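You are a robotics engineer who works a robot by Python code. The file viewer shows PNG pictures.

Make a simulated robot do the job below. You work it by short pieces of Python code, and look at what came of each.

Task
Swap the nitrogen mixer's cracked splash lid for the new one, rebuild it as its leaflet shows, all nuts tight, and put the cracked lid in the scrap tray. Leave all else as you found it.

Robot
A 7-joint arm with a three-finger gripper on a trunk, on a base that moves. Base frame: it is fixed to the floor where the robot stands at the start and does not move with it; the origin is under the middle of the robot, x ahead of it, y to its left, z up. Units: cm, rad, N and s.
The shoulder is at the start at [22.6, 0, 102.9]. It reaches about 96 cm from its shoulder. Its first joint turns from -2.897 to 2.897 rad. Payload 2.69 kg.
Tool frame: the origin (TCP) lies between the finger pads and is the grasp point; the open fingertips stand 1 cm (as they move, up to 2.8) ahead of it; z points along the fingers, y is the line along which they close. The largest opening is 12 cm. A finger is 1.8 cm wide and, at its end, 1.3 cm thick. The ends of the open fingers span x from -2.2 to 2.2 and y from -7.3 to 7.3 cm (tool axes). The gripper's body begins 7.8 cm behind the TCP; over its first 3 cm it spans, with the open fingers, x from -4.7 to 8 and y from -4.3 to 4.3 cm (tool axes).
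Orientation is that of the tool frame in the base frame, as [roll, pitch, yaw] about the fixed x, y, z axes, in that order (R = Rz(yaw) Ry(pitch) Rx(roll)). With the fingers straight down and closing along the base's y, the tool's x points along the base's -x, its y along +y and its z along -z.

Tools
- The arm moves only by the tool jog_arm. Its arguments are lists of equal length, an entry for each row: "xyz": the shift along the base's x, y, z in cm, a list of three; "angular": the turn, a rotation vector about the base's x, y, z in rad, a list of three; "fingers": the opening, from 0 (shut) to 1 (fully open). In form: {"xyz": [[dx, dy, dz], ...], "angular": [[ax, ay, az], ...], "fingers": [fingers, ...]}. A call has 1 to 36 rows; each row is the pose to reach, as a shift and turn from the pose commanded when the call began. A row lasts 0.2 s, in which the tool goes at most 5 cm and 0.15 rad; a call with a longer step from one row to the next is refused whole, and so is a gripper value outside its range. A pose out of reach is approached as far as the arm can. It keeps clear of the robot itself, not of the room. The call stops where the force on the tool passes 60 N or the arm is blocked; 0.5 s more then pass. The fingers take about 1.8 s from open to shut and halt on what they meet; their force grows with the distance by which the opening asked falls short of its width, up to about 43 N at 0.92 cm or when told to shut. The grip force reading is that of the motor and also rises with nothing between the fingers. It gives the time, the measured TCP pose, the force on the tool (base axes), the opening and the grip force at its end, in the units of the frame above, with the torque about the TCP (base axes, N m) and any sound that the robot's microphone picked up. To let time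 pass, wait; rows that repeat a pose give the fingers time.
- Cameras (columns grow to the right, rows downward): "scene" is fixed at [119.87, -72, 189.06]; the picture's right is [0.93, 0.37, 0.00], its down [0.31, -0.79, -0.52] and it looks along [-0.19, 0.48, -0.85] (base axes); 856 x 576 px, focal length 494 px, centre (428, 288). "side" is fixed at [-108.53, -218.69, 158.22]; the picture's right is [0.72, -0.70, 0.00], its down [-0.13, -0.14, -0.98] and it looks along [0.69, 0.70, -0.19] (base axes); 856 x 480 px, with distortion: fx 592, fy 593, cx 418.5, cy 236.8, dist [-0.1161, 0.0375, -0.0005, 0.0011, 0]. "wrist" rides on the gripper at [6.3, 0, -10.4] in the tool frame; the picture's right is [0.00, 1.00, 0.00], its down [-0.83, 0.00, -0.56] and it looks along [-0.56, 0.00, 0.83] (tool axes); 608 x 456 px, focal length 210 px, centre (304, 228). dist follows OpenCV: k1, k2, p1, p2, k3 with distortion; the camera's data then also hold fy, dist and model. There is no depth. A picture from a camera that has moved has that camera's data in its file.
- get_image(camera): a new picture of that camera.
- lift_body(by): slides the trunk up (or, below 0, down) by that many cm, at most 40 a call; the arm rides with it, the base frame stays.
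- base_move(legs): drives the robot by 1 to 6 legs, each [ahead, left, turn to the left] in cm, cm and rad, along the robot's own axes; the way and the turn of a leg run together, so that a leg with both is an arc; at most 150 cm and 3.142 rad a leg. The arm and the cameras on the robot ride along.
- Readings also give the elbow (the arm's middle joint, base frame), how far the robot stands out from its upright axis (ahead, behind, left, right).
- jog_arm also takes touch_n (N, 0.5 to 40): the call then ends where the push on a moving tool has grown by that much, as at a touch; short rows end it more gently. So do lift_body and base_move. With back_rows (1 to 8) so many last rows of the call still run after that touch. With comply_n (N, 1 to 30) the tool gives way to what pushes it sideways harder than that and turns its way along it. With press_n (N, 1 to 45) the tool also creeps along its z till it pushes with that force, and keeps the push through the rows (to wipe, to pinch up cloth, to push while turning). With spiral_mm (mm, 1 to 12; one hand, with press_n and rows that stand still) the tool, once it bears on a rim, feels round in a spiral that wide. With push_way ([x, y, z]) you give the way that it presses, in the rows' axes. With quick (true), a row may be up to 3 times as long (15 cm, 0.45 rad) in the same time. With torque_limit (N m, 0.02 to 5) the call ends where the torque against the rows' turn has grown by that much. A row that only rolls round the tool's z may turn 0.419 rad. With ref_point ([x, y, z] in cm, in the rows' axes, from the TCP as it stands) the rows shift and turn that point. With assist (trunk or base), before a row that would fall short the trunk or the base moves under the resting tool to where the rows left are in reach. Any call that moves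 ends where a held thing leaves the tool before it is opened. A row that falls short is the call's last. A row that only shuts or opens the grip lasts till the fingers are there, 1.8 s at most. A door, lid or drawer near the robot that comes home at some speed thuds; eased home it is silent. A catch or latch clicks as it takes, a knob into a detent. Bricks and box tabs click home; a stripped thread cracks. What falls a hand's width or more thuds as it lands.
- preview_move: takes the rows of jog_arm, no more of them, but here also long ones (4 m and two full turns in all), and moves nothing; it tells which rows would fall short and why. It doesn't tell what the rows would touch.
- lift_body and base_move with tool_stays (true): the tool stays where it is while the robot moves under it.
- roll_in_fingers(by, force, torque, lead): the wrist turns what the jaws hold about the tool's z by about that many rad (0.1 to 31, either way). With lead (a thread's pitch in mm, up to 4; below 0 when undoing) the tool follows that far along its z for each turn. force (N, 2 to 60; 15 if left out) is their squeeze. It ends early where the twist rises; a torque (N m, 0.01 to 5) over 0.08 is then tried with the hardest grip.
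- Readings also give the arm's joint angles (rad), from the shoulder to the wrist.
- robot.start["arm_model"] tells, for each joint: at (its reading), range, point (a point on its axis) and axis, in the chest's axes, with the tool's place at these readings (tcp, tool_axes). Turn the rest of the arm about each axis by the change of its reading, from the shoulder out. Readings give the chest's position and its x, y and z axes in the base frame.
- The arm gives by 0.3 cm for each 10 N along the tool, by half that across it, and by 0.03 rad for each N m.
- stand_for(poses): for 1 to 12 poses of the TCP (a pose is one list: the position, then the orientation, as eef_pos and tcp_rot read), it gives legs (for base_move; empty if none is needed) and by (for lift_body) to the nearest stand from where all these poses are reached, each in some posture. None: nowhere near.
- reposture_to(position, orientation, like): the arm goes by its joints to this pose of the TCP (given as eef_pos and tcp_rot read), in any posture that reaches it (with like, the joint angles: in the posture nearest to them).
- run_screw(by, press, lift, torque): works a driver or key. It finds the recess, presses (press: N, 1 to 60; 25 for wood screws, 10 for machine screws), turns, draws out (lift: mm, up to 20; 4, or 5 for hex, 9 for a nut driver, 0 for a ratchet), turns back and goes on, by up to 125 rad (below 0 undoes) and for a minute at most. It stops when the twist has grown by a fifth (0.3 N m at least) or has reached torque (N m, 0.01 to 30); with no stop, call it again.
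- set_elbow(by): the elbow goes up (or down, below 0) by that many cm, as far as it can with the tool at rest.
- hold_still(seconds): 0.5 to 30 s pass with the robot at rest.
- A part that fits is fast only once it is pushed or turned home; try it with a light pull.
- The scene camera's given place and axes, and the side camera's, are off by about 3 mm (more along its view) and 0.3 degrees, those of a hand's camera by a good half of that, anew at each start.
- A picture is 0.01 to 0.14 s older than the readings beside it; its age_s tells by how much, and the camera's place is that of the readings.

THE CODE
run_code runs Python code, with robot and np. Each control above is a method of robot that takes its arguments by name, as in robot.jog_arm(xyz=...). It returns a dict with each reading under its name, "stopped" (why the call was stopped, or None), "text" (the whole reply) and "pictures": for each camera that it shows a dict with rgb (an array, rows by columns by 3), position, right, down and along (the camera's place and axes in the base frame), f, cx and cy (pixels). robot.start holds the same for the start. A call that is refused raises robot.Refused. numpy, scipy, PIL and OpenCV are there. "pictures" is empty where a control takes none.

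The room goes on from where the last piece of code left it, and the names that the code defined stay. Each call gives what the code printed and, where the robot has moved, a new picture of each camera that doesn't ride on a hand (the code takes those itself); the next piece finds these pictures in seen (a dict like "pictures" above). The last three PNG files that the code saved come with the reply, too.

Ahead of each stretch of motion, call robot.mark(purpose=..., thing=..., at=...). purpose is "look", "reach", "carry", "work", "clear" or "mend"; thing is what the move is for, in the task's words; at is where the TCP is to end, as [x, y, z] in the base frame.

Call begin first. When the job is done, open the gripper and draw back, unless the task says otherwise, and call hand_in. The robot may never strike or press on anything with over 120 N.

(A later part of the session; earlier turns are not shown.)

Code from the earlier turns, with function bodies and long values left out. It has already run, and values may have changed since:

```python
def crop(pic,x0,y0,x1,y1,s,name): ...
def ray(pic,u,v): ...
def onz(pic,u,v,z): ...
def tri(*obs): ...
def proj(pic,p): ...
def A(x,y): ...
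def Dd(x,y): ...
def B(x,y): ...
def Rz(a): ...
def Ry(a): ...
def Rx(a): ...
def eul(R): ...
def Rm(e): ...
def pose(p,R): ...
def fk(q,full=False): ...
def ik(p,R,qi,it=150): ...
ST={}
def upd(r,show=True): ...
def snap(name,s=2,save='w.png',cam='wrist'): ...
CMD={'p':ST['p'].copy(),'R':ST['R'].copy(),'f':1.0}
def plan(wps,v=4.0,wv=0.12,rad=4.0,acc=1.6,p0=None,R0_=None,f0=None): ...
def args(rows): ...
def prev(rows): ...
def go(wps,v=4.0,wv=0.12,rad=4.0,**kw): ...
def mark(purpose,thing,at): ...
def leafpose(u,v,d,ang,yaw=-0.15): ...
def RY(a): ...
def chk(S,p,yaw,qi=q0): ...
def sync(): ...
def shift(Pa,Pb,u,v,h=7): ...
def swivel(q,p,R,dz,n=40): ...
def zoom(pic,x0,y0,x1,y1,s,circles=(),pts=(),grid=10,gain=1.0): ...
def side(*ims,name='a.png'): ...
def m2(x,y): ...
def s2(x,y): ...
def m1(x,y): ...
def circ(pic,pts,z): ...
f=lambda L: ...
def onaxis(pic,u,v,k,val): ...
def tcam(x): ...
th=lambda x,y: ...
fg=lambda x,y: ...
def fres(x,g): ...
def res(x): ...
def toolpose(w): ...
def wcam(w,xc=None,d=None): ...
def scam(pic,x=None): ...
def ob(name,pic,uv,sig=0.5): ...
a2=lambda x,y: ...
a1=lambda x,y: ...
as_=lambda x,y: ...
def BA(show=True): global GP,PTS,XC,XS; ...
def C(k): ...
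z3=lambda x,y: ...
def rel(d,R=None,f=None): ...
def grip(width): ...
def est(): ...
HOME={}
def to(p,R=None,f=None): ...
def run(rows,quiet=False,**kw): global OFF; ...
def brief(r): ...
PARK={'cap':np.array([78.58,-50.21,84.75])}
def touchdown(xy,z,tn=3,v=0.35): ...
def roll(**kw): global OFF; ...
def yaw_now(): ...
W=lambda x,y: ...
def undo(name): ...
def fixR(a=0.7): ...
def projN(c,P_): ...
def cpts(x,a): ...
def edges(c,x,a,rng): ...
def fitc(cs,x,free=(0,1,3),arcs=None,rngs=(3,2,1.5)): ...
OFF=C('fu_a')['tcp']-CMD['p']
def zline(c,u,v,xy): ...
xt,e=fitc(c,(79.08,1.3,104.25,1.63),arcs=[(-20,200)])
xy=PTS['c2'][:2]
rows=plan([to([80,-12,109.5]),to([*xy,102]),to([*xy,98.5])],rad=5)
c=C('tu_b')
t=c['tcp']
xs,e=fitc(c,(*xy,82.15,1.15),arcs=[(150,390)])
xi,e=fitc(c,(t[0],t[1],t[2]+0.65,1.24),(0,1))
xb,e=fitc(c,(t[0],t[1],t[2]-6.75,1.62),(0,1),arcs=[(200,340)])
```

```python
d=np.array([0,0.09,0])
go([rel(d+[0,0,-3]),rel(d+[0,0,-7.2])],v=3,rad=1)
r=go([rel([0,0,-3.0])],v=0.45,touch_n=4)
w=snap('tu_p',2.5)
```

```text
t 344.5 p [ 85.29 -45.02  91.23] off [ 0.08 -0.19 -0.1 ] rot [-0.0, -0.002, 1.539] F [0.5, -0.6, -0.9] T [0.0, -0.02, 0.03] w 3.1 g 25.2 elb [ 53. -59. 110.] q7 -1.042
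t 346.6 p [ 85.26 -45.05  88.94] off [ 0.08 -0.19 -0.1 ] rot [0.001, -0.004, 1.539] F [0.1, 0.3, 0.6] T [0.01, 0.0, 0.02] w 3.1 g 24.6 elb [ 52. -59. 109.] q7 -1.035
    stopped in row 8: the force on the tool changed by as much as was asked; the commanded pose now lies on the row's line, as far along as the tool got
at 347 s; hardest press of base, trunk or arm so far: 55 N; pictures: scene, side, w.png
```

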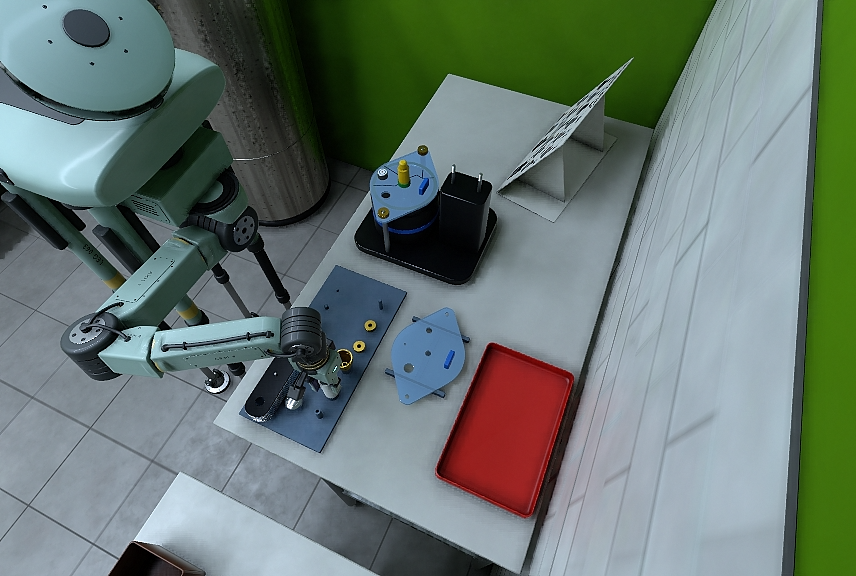

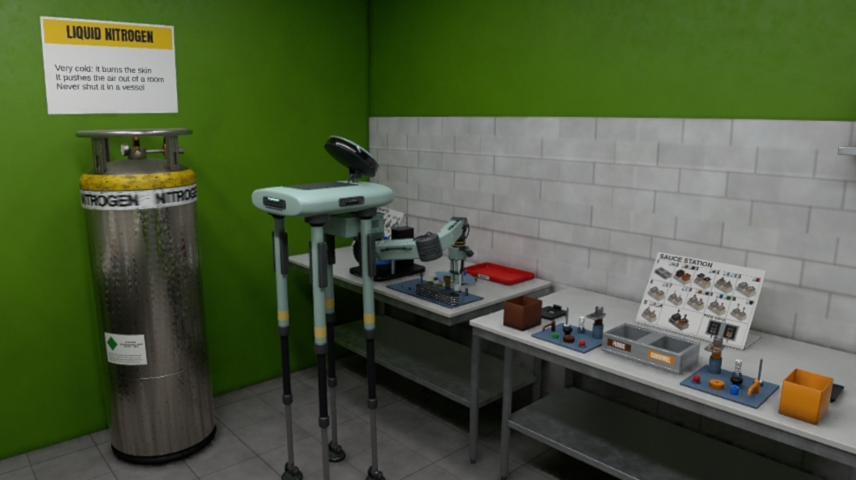

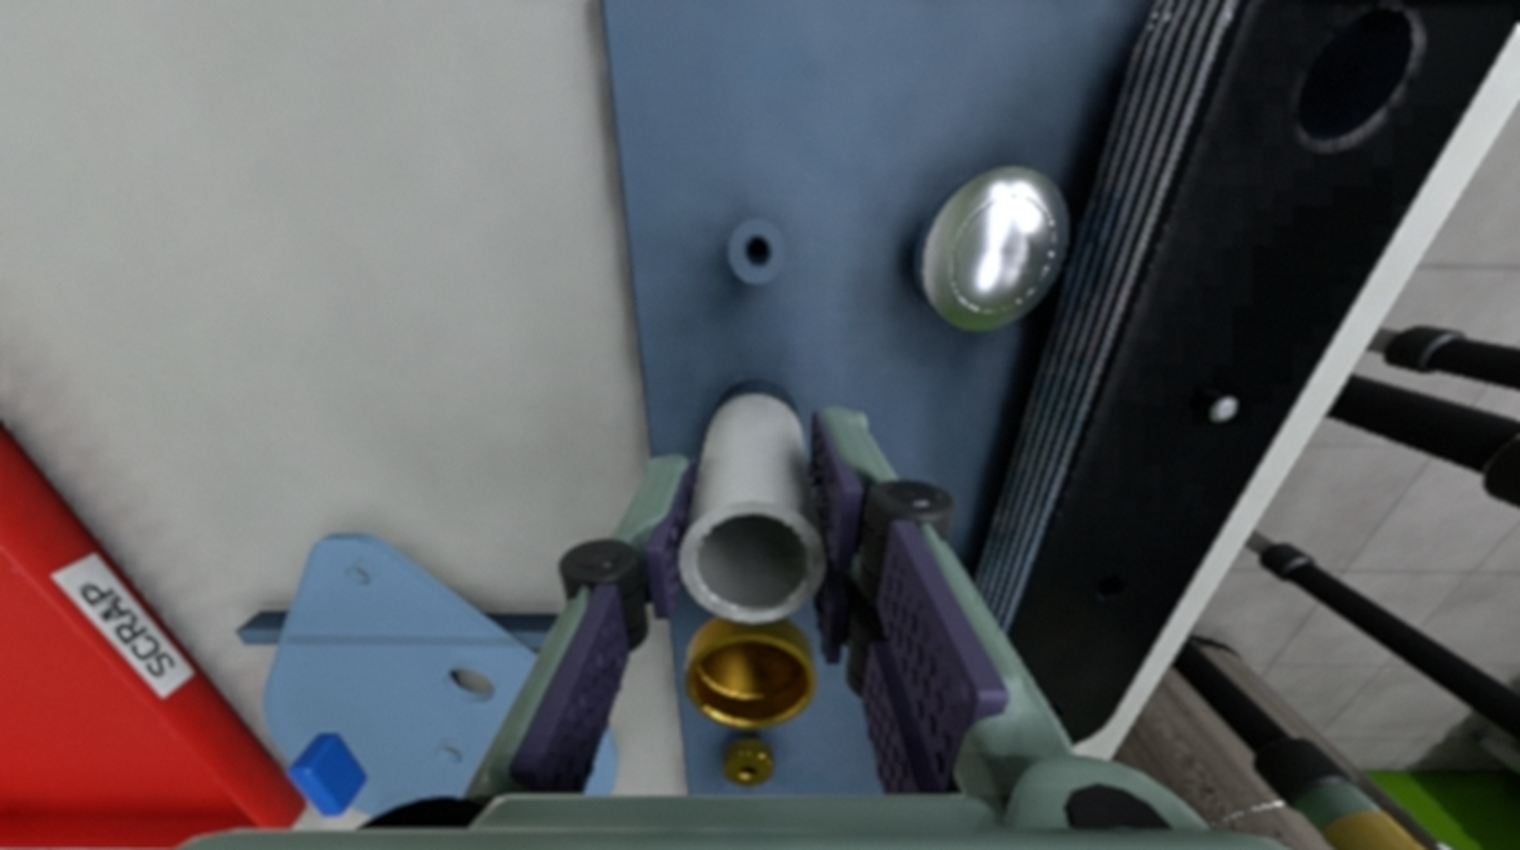

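```python
PARK['tube']=CMD['p']+OFF
mark('clear','vent tube',[*xy,95])
grip(4.3)
mark('reach','probe',[75.8,6.67,99.9])
rows=plan([rel([0,0,9]),to([77,-10,107],None,3.5/12),to([75.6,6.6,107]),to([75.7,6.6,103])],rad=5)
prev(rows);run(rows)
w=snap('pr_a',2.5)
c=C('pr_a');t=c['tcp'];xp,e=fitc(c,(75.8,6.67,98.55,1.2));print(xp,e,t)
zoom(c,235,130,345,230,10,circles=[xp,(81.8,6.53,98.1,1.47)],pts=[xp[:3]],gain=1).save('a.png')
```

```text
t 347.4 p [ 85.27 -45.05  88.94] off [ 0.07 -0.17 -0.1 ] rot [0.001, -0.004, 1.539] F [0.7, -0.7, 0.3] T [-0.01, -0.01, 0.0] w 4.34 g 0.1 elb [ 52. -59. 109.] q7 -1.035
    mean force: [-0.04, 0.22, -0.12]
20 every row is in reach
t 351.7 p [ 75.74   6.76 103.08] off [ 0.09 -0.06 -0.05] rot [0.004, 0.0, 1.536] F [-0.3, -0.3, 0.3] T [-0.01, 0.0, 0.02] w 3.53 g 0.0 elb [ 84. -28. 118.] q7 0.335
[75.74  6.61 98.55  1.18] 0.21 [ 75.74   6.76 103.08]
at 352 s; hardest press of base, trunk or arm so far: 55 N; pictures: scene, side, w.png, a.png
```

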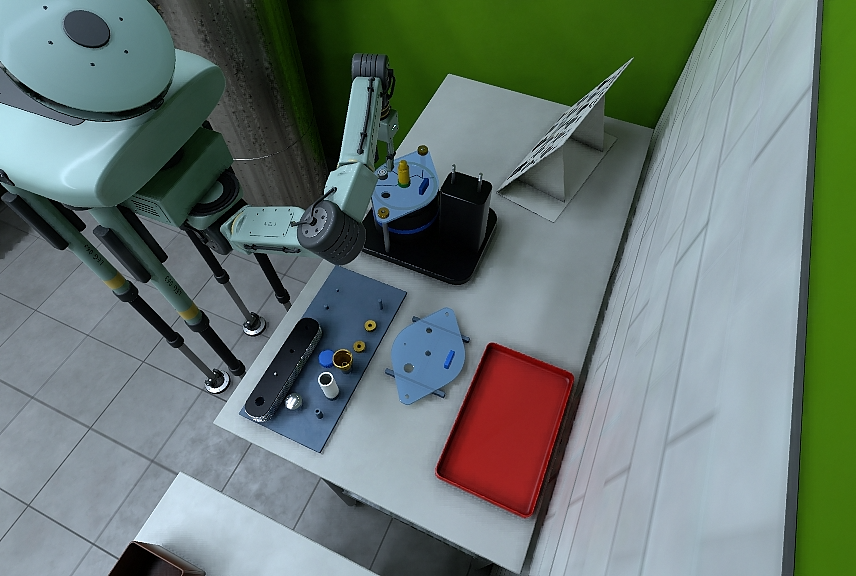

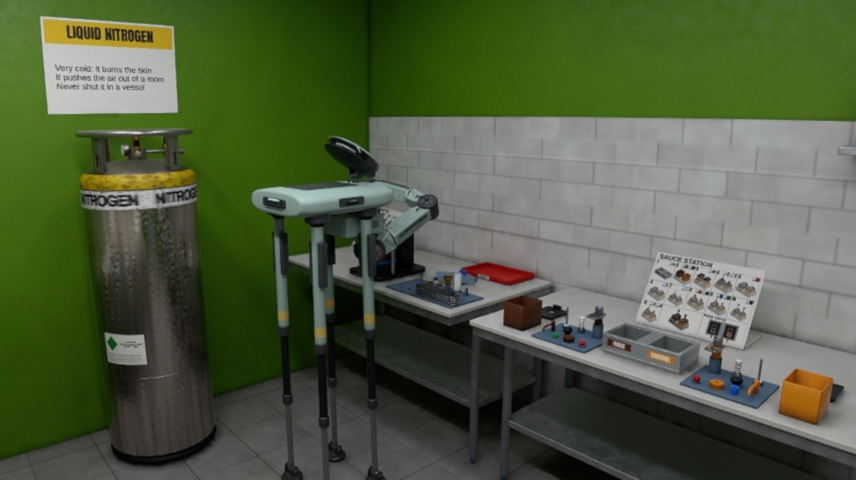

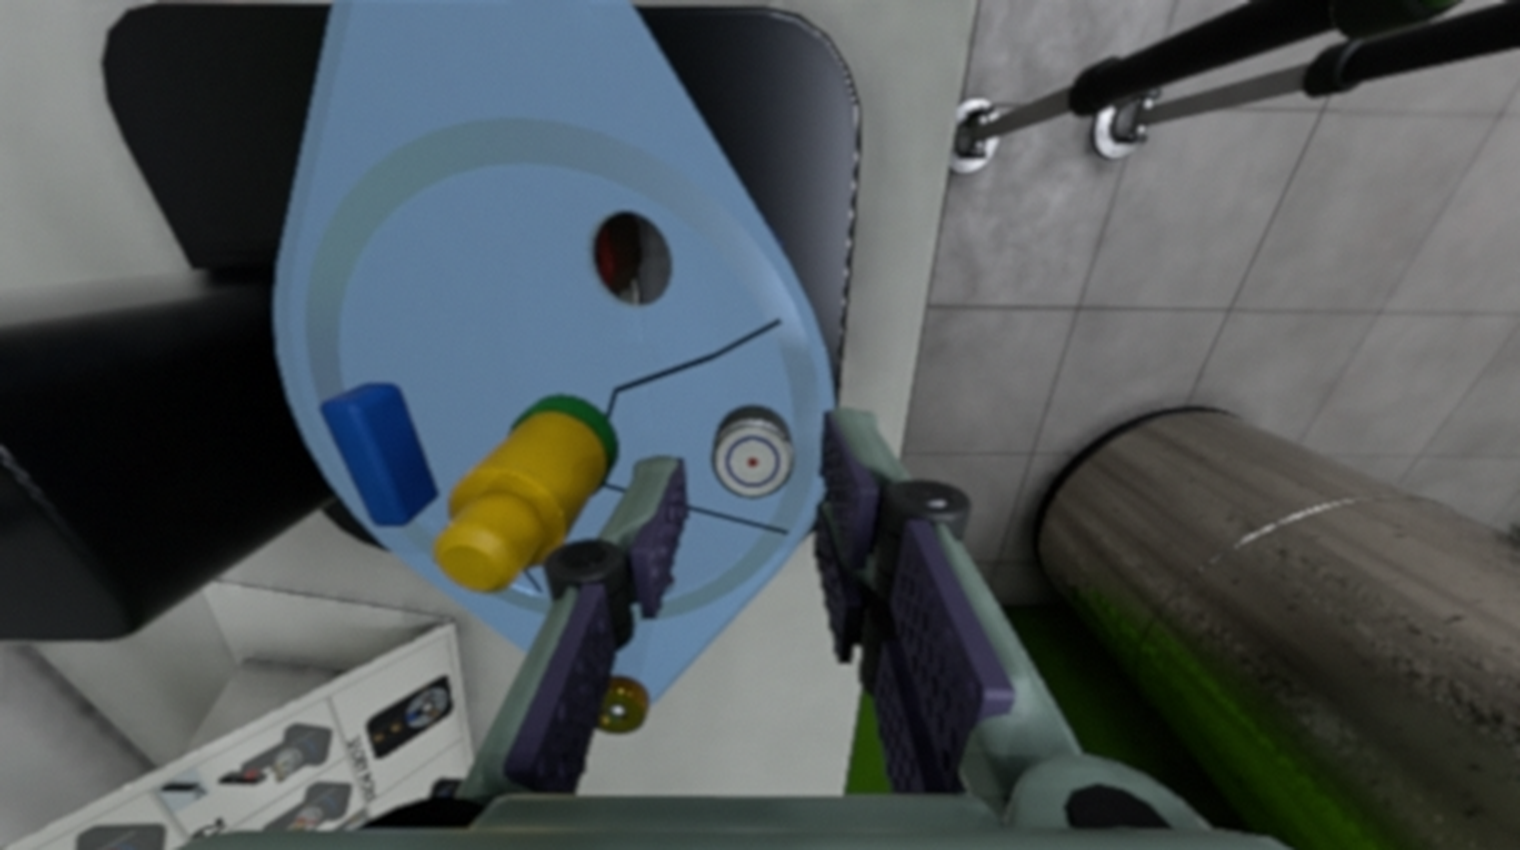

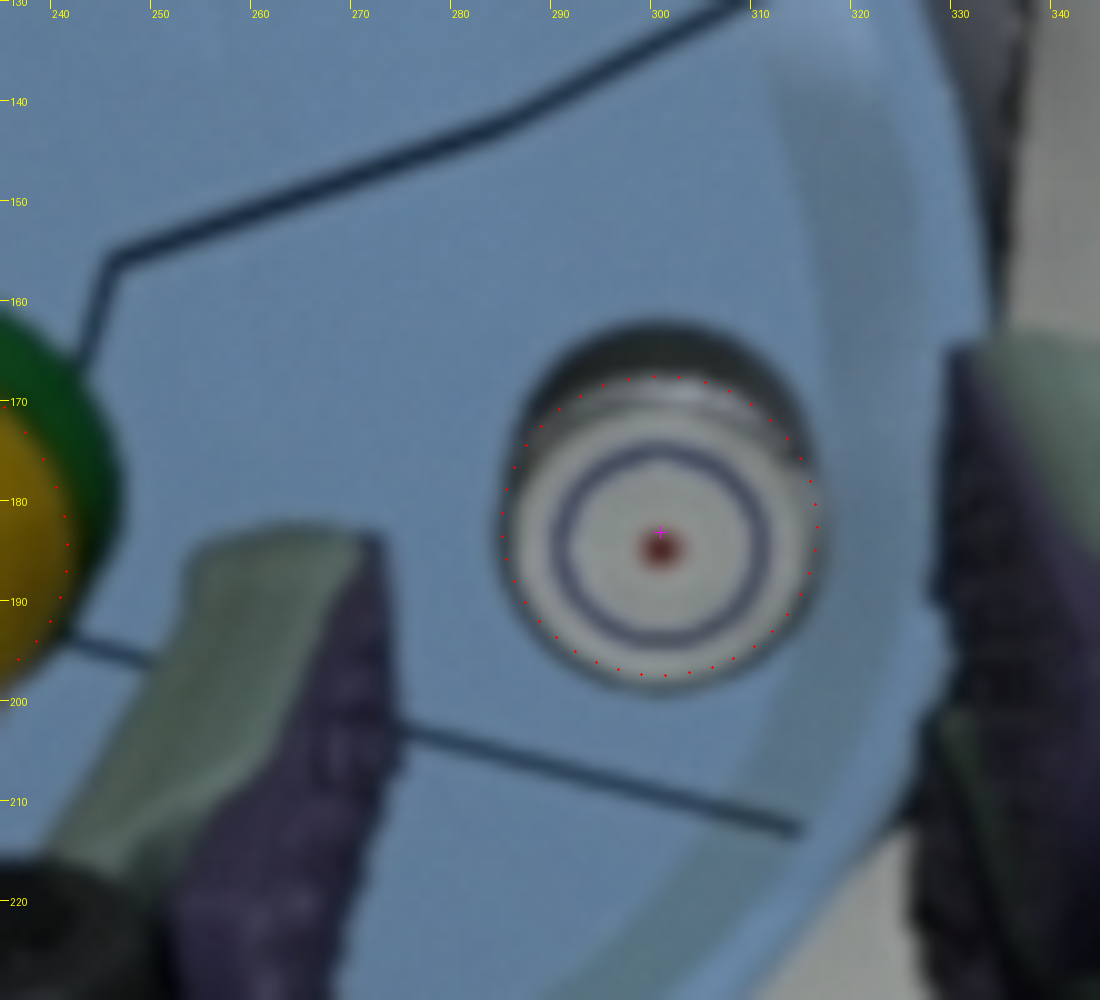

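```python
print(onz(c,301.1,184.9,98.55)-t)
go([rel([-0.01,-0.04,-3.12],None,3.2/12)],v=2)
grip(1.65)
w=snap('pr_g',2.5);HOME['probe']=(ST['pm'].copy(),ST['Rm'].copy())
if 2.0<ST['w']<2.8:
    mark('work','probe',ST['pm']+[0,0,9])
    go([rel([0,0,9])],v=1,touch_n=20)
    w=snap('pr_up',2.5,'a.png')
    s_=robot.get_image(camera='scene')['pictures']['scene'];zoom(s_,350,110,445,210,10,gain=1.5).save('b.png')
```

```text
[ 0.01 -0.01 -4.53]
t 352.9 p [75.69  6.65 99.89] off [ 0.08 -0.07 -0.06] rot [0.004, 0.0, 1.536] F [0.4, -0.7, 0.4] T [-0.03, -0.03, -0.01] w 3.28 g 0.0 elb [ 83. -28. 118.] q7 0.346
t 353.9 p [75.69  6.65 99.88] off [ 0.08 -0.07 -0.08] rot [0.004, 0.0, 1.536] F [0.3, 0.2, -0.2] T [-0.01, 0.0, -0.01] w 2.48 g 34.1 elb [ 83. -28. 118.] q7 0.346
    mean force: [-0.13, -0.01, 0.15]
t 358.1 p [ 75.83   6.7  109.01] off [ 0.17 -0.04 -0.01] rot [0.004, 0.0, 1.536] F [-0.3, 0.5, -0.8] T [0.01, -0.04, 0.0] w 2.48 g 33.1 elb [ 82. -27. 121.] q7 0.302
at 358 s; hardest press of base, trunk or arm so far: 55 N; pictures: scene, side, w.png, a.png, b.png
```

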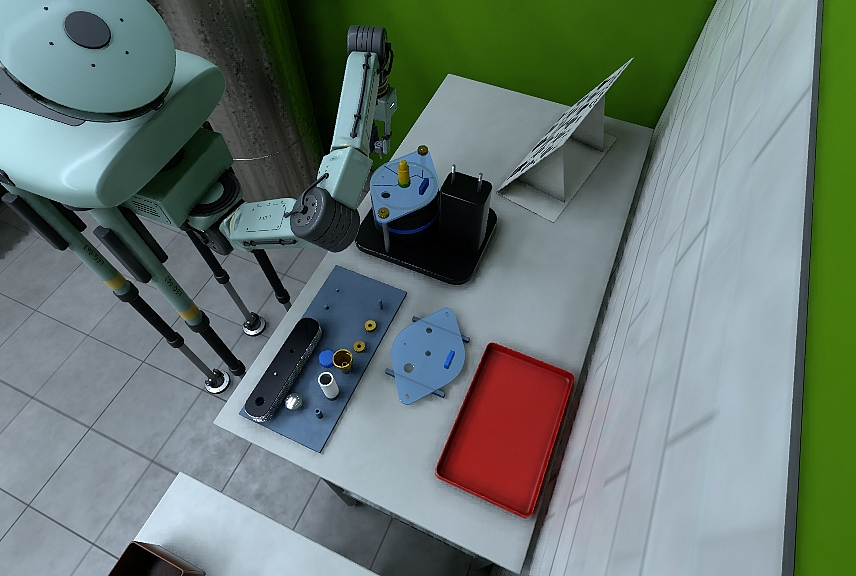

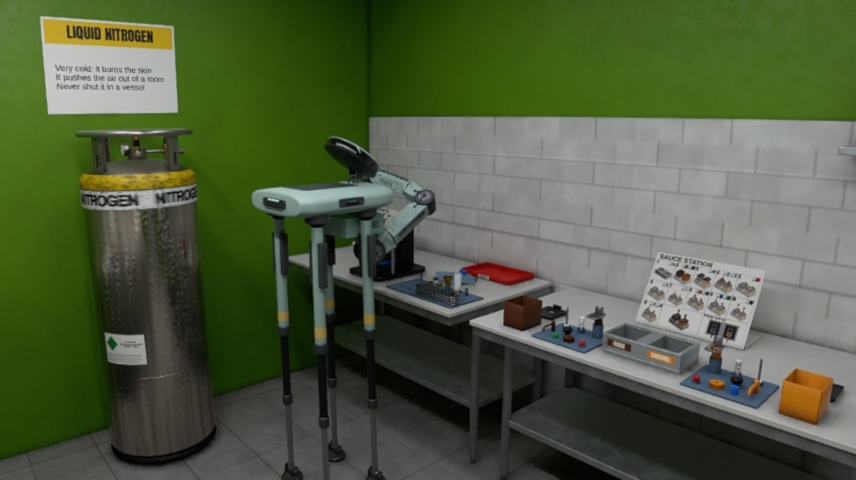

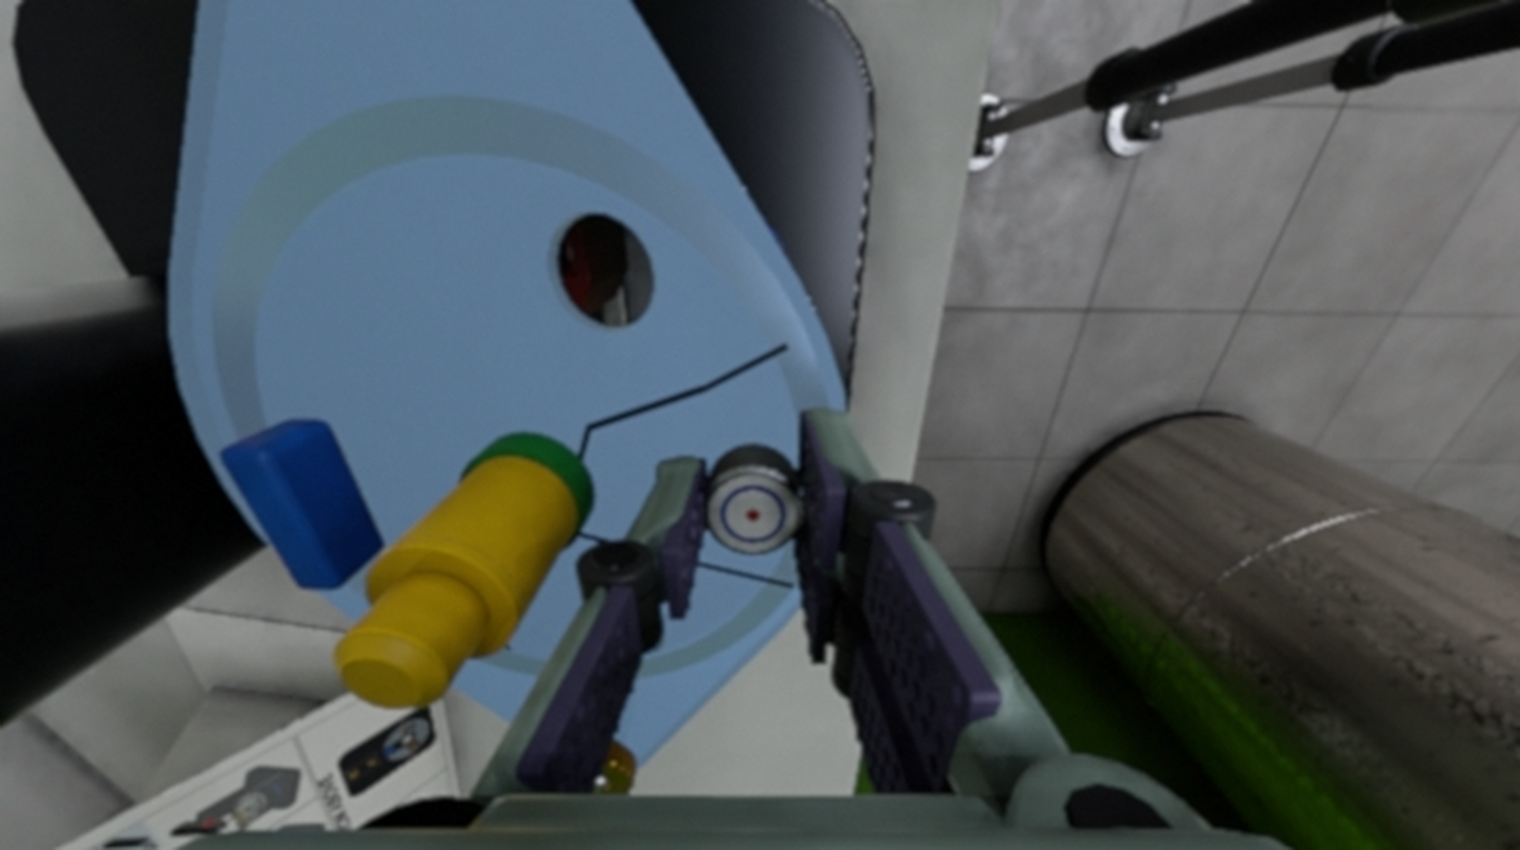

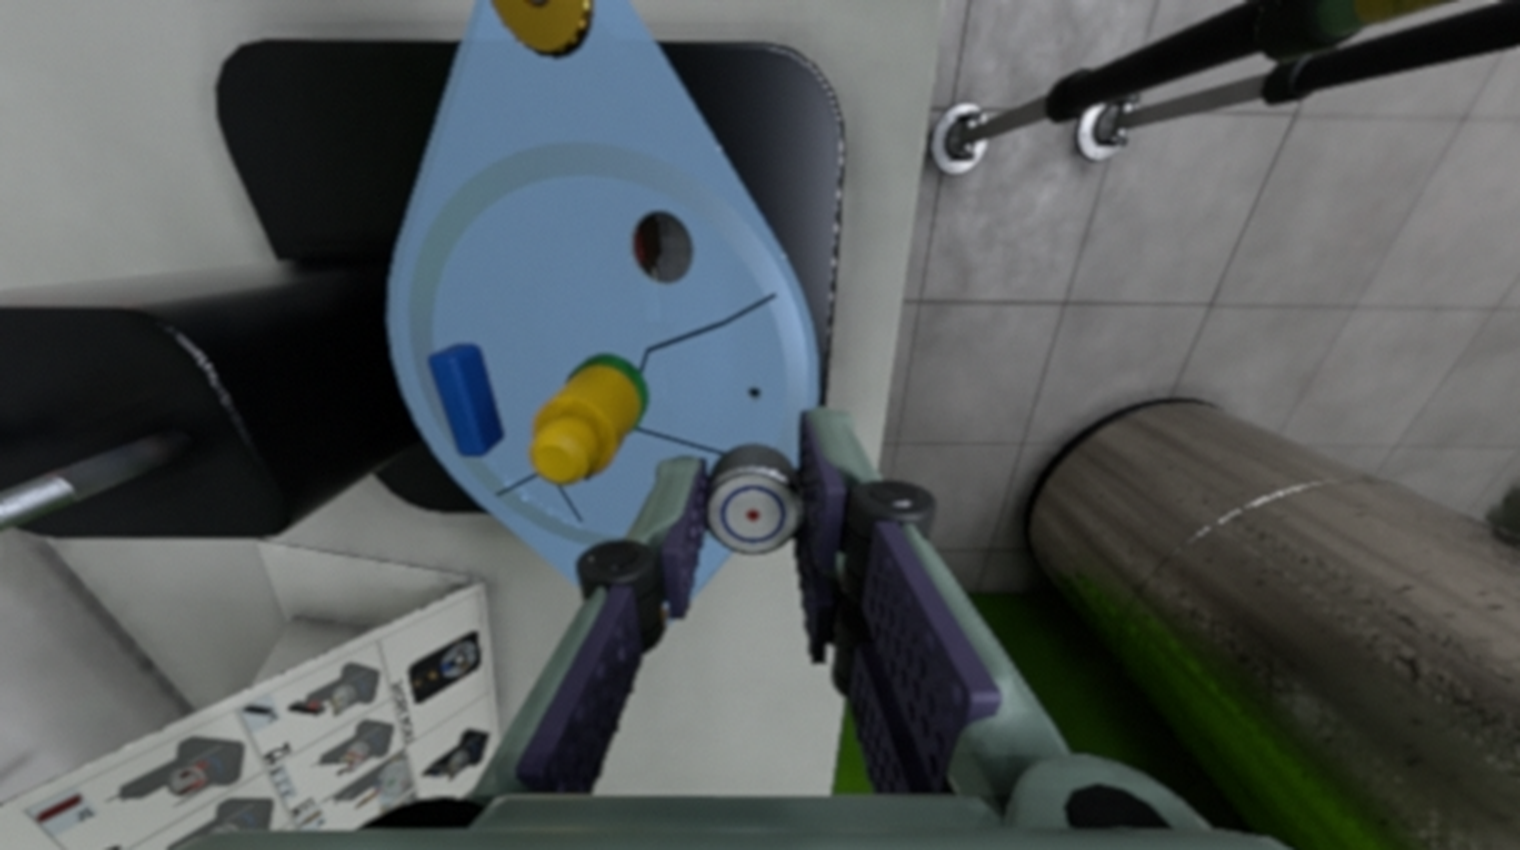

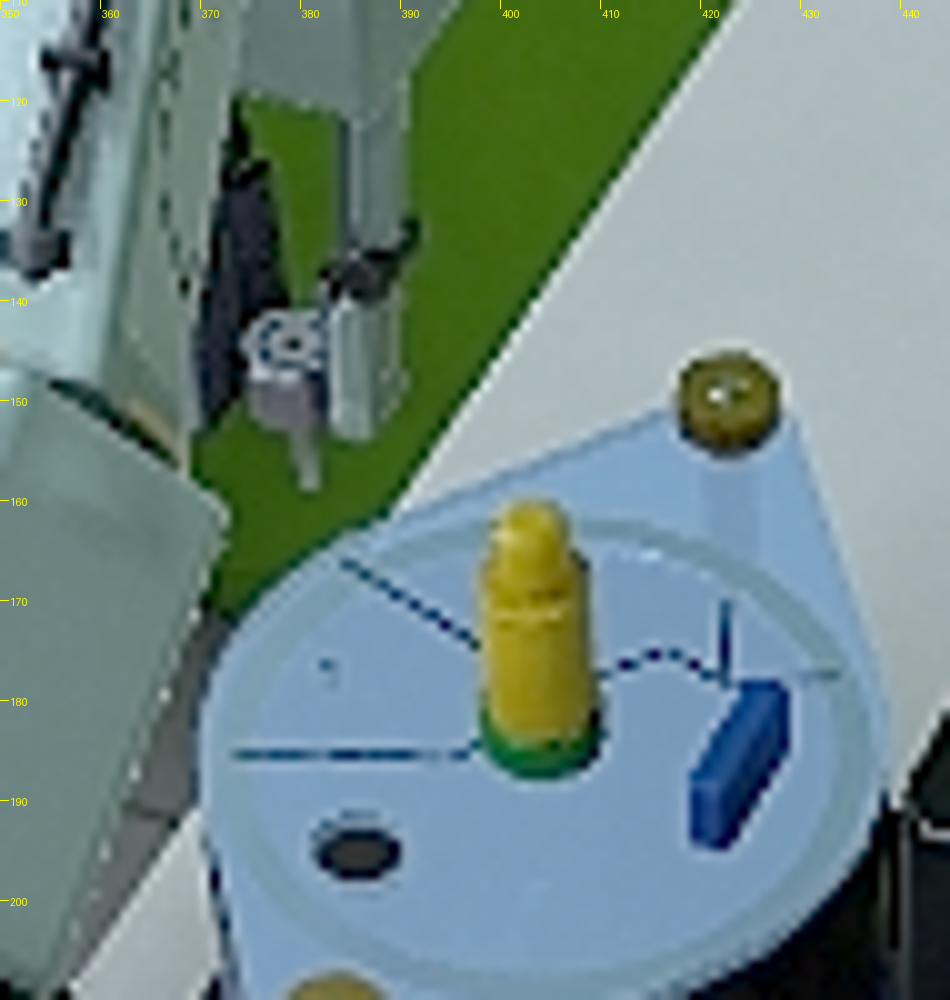

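```python
c=C('pr_up');print('hole',fitc(c,(75.8,6.7,96.9,0.28)),c['tcp'],onz(c,301.9,156.9,96.9)-c['tcp'],zline(scam(s_),380.8,158.3,c['tcp'][:2]))
xy=PTS['c4'][:2]
mark('carry','probe',[*xy,86.9])
rows=plan([to([77.5,-12,108.5]),to([*xy,99.5]),to([*xy,93.5])],rad=4);prev(rows);run(rows)
w=snap('pr_b',2.5)
c=C('pr_b');t=c['tcp']
xs,e=fitc(c,(*xy,83.9,0.3));print(xs,e,t,xs[:3]-t)
xo,e=fitc(c,(*xy,83.9,0.75));print(xo,e)
zoom(c,275,150,330,230,12,circles=[xs,xo],pts=[t+[0,0,-1.33]],gain=1.5).save('a.png')
```

```text
hole (array([75.8 ,  6.71, 96.9 ,  0.17]), 0.24) [ 75.83   6.7  109.01] [ -0.03  -0.   -12.11] [ 75.84   6.71 103.13]
19 every row is in reach
t 362.3 p [ 85.01 -50.72  93.33] off [ 0.09 -0.19 -0.13] rot [0.0, -0.003, 1.537] F [-0.1, -0.7, -1.1] T [0.02, 0.0, 0.01] w 2.48 g 32.8 elb [ 50. -59. 111.] q7 -1.208
[ 85.   -50.45  83.9    0.26] 0.07 [ 85.01 -50.72  93.33] [-0.01  0.27 -9.43]
[ 85.05 -50.45  83.9    0.69] 0.03
at 362 s; hardest press of base, trunk or arm so far: 55 N; pictures: scene, side, w.png, a.png
```

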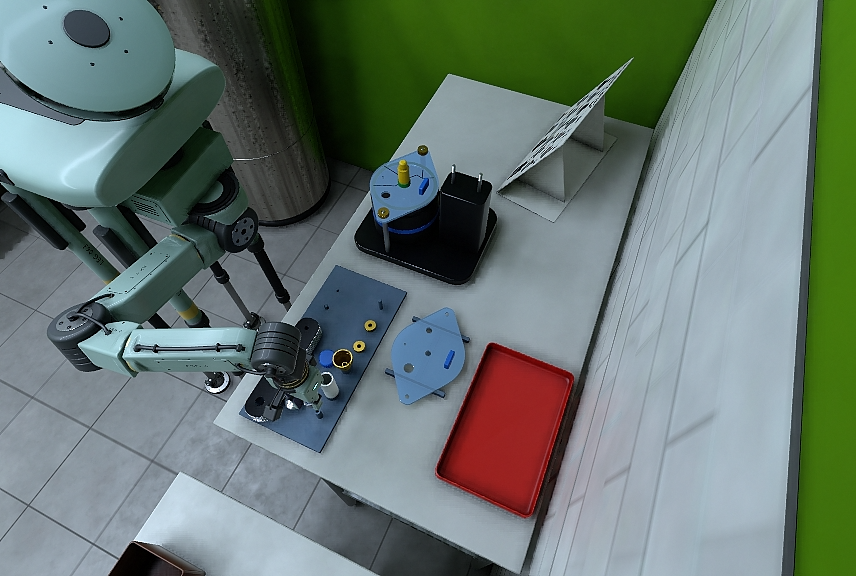

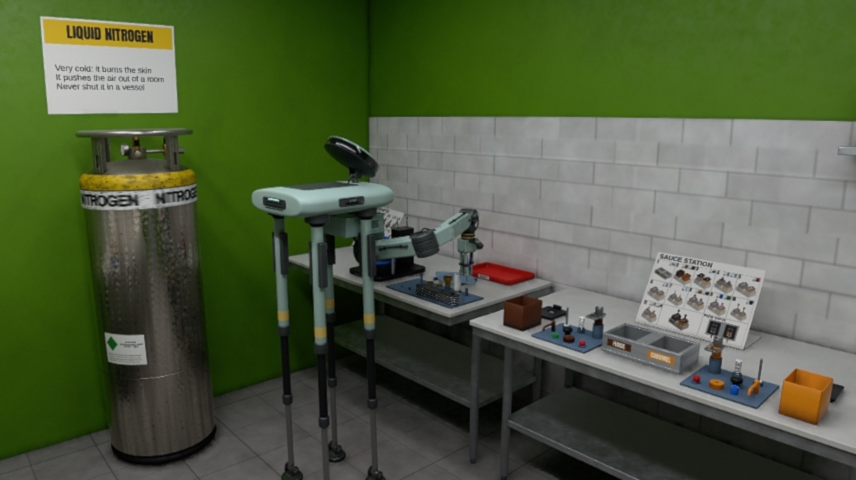

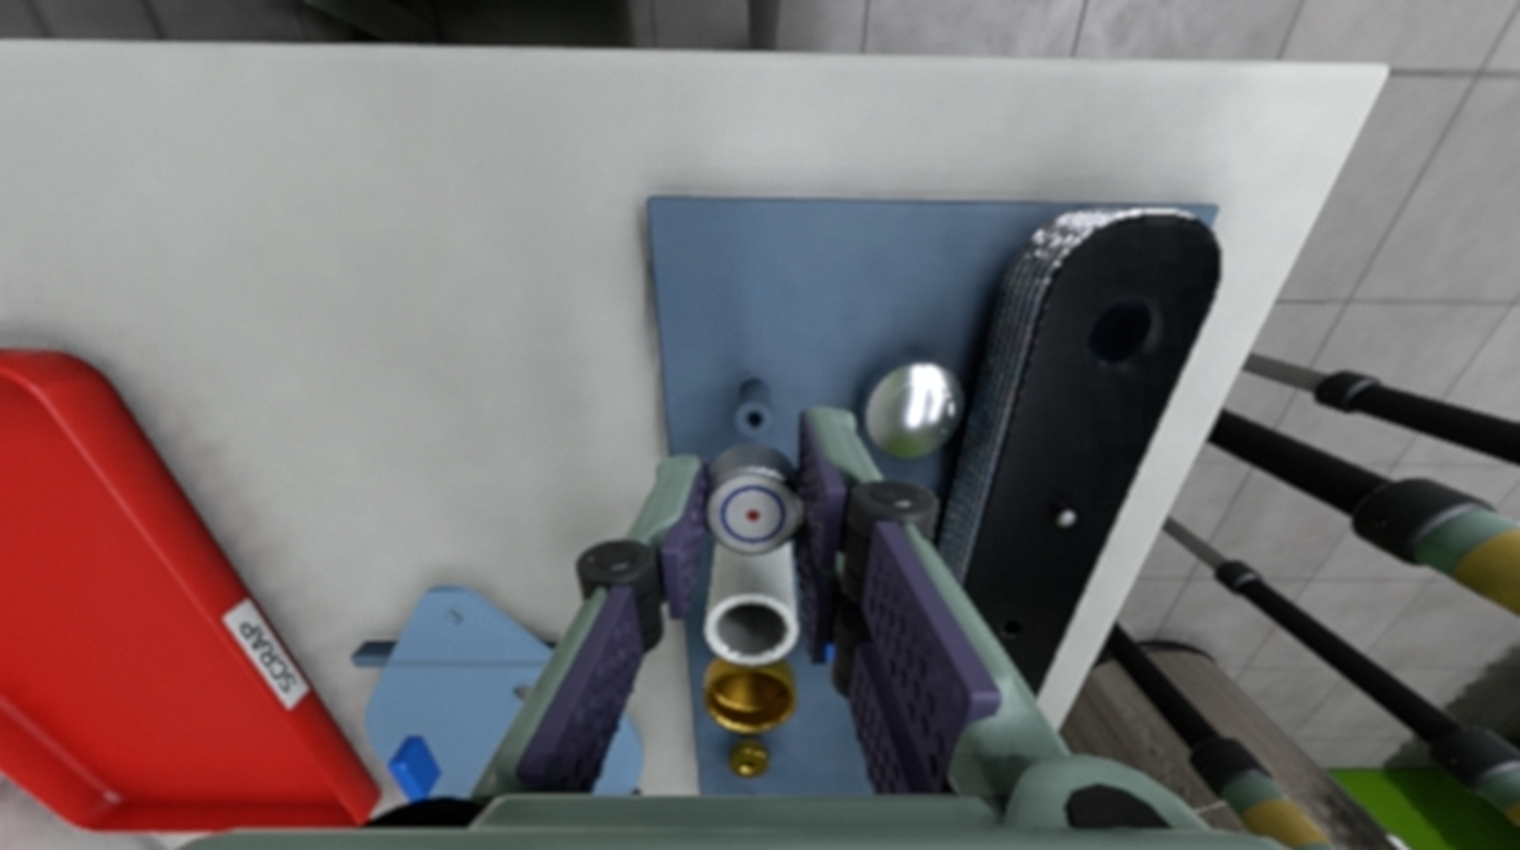

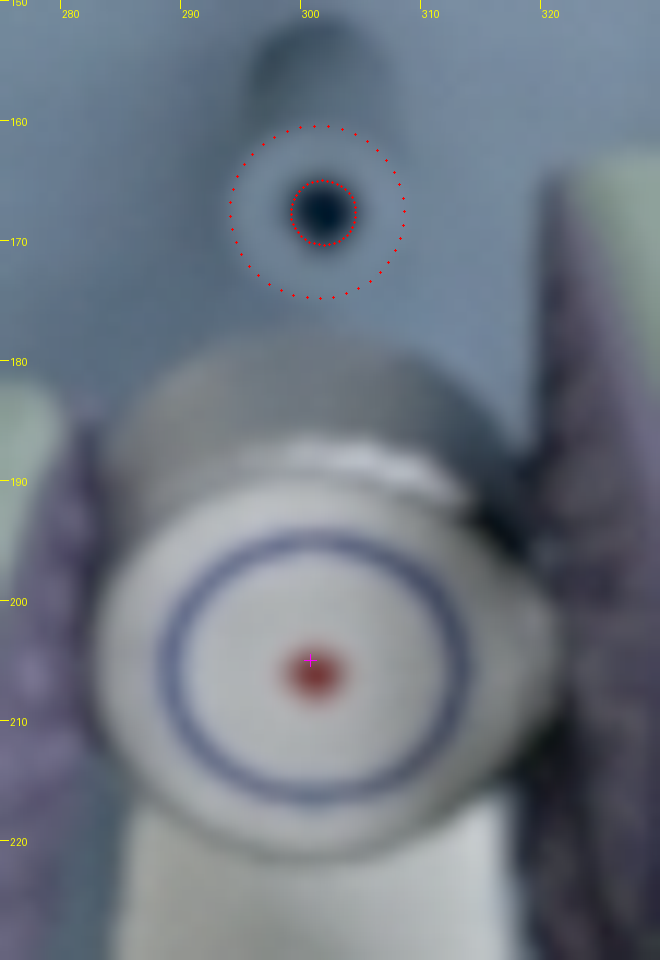

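```python
d=np.array([0.02,0.22,0])
go([rel(d+[0,0,-1.5]),rel(d+[0,0,-2.9])],v=2,rad=0.7)
r=go([rel([0,0,-4.1])],v=0.45,touch_n=3)
w=snap('pr_p',2.5)
```

```text
t 363.4 p [ 85.08 -50.3   90.48] off [ 0.1  -0.14 -0.13] rot [0.002, -0.001, 1.537] F [0.8, 1.4, -0.6] T [0.02, 0.02, 0.01] w 2.48 g 33.0 elb [ 50. -59. 109.] q7 -1.187
t 364.9 p [ 85.03 -50.33  89.88] off [ 0.1  -0.14 -0.13] rot [0.0, 0.0, 1.537] F [-0.8, -0.8, 0.9] T [-0.02, 0.04, -0.03] w 2.48 g 33.1 elb [ 50. -59. 109.] q7 -1.189
    stopped in row 5: the force on the tool changed by as much as was asked; the commanded pose now lies on the row's line, as far along as the tool got
at 365 s; hardest press of base, trunk or arm so far: 55 N; pictures: scene, side, w.png
```

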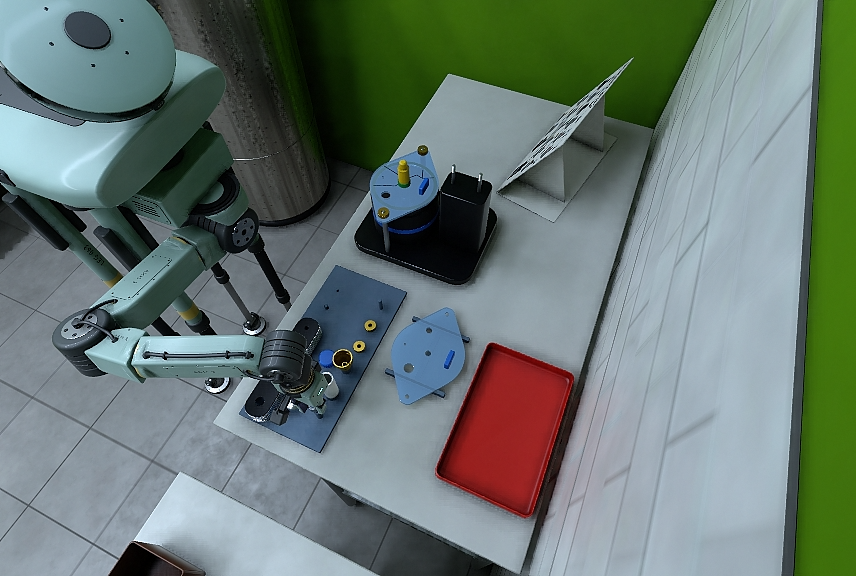

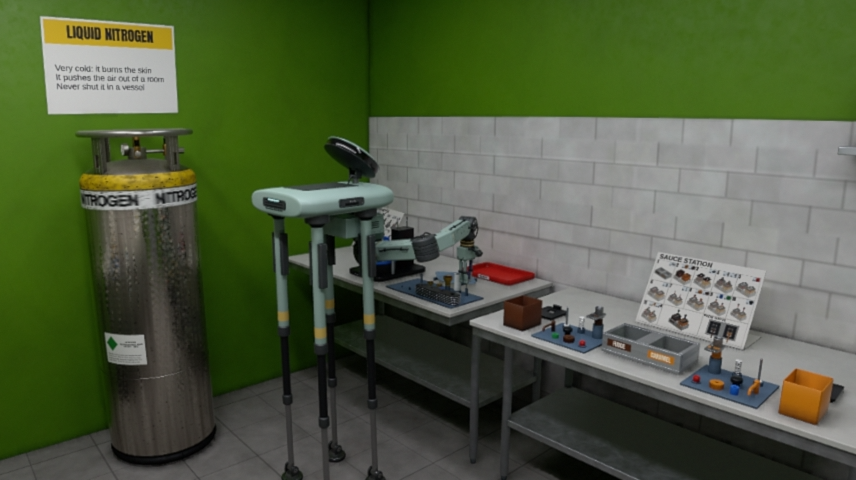

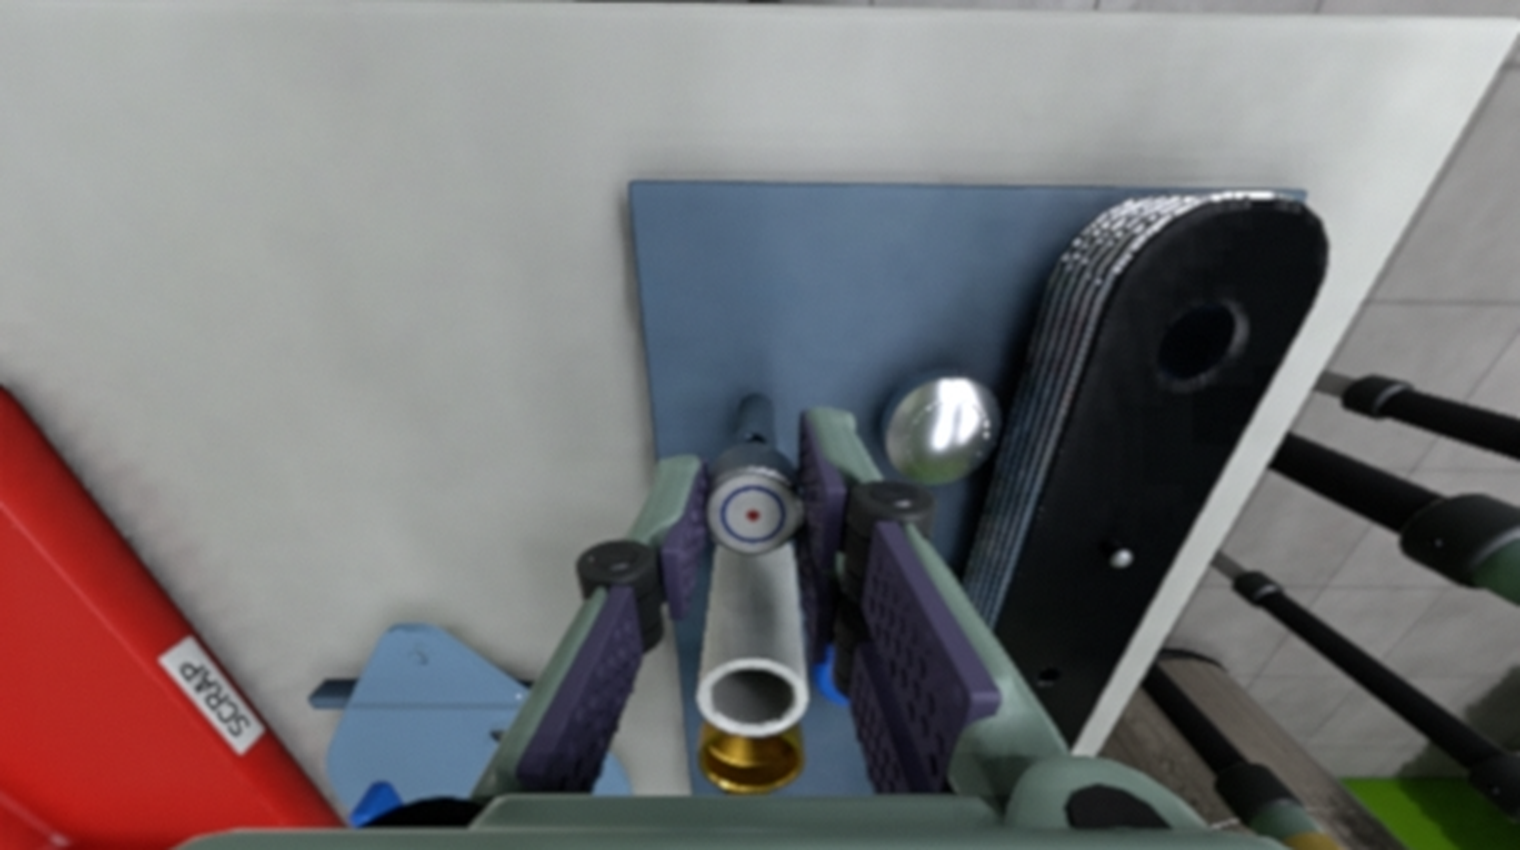

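```python
c=C('pr_p');t=c['tcp']
xs,e=fitc(c,(85.03,-50.47,83.9,0.26),(0,1),arcs=[(210,330)]);print(xs,e,xs[:3]-t)
xb,e=fitc(c,(85.03,-50.47,80.6,0.72),(0,1),arcs=[(190,350)]);print(xb,e,xb[:3]-t)
xb0,e=fitc(C('pr_b'),(85.03,-50.47,80.6,0.72),(0,1),arcs=[(190,350)]);print(xb0,e)
print(onz(c,301.2,206.1,t[2]-1.33)-t)
zoom(c,285,150,320,195,24,circles=[xs,xb],pts=[t+[0,0,-5.9]],gain=1.5).save('a.png')
```

```text
[ 84.92 -50.42  83.9    0.26] 0.12 [-0.11 -0.09 -5.98]
[ 84.95 -50.38  80.6    0.72] 0.01 [-0.08 -0.05 -9.28]
[ 85.04 -50.41  80.6    0.72] 0.01
[-0.02  0.07 -1.33]
at 365 s; hardest press of base, trunk or arm so far: 55 N; pictures: a.png
```

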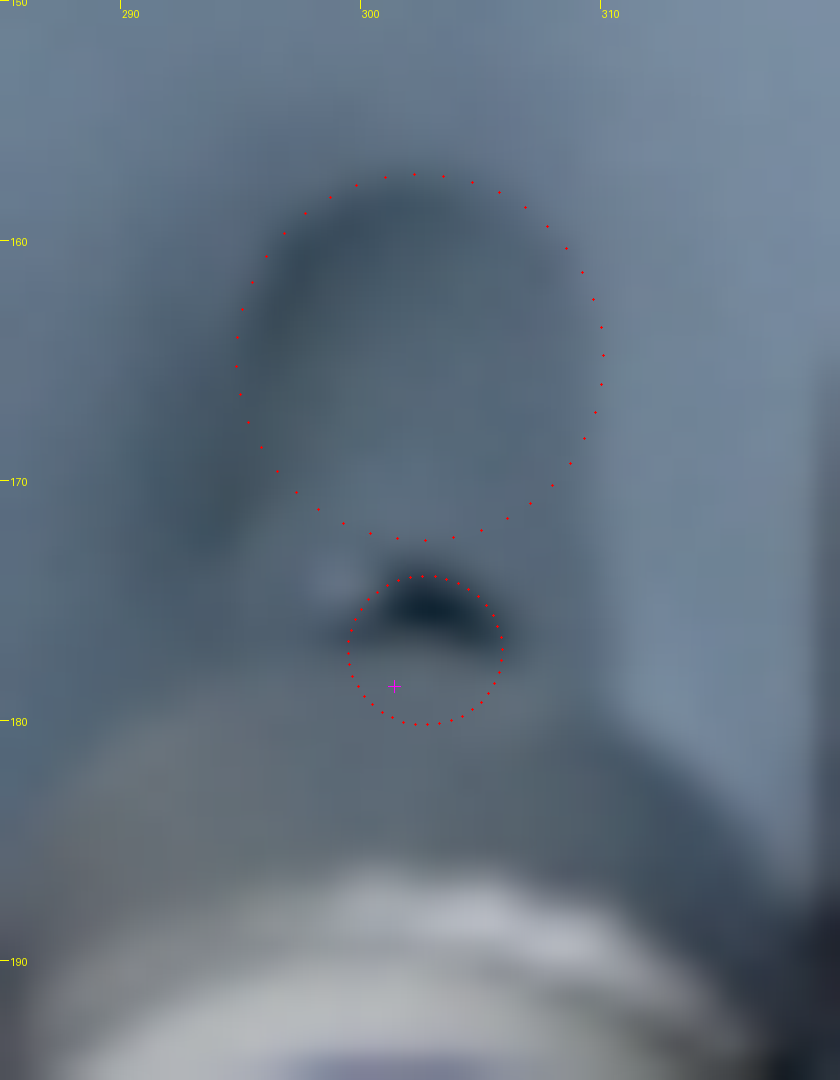

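```python
d=np.array([-0.07,-0.13,0])
rows=[(CMD['p']+d*0.5+[0,0,0.12],CMD['R'],CMD['f']),(CMD['p']+d+[0,0,0.12],CMD['R'],CMD['f'])]+plan([rel(d+[0,0,-3.6])],v=0.45,p0=CMD['p']+d+[0,0,0.12])
r=run(rows,touch_n=4)
w=snap('pr_p',2.5)
```

```text
t 367.9 p [ 84.93 -50.4   87.17] off [ 0.1  -0.14 -0.13] rot [-0.001, -0.001, 1.537] F [0.5, -0.6, 0.0] T [0.0, 0.0, -0.02] w 2.48 g 33.1 elb [ 50. -60. 108.] q7 -1.183
    stopped in row 13: the force on the tool changed by as much as was asked; the commanded pose now lies on the row's line, as far along as the tool got
at 368 s; hardest press of base, trunk or arm so far: 55 N; pictures: scene, side, w.png
```

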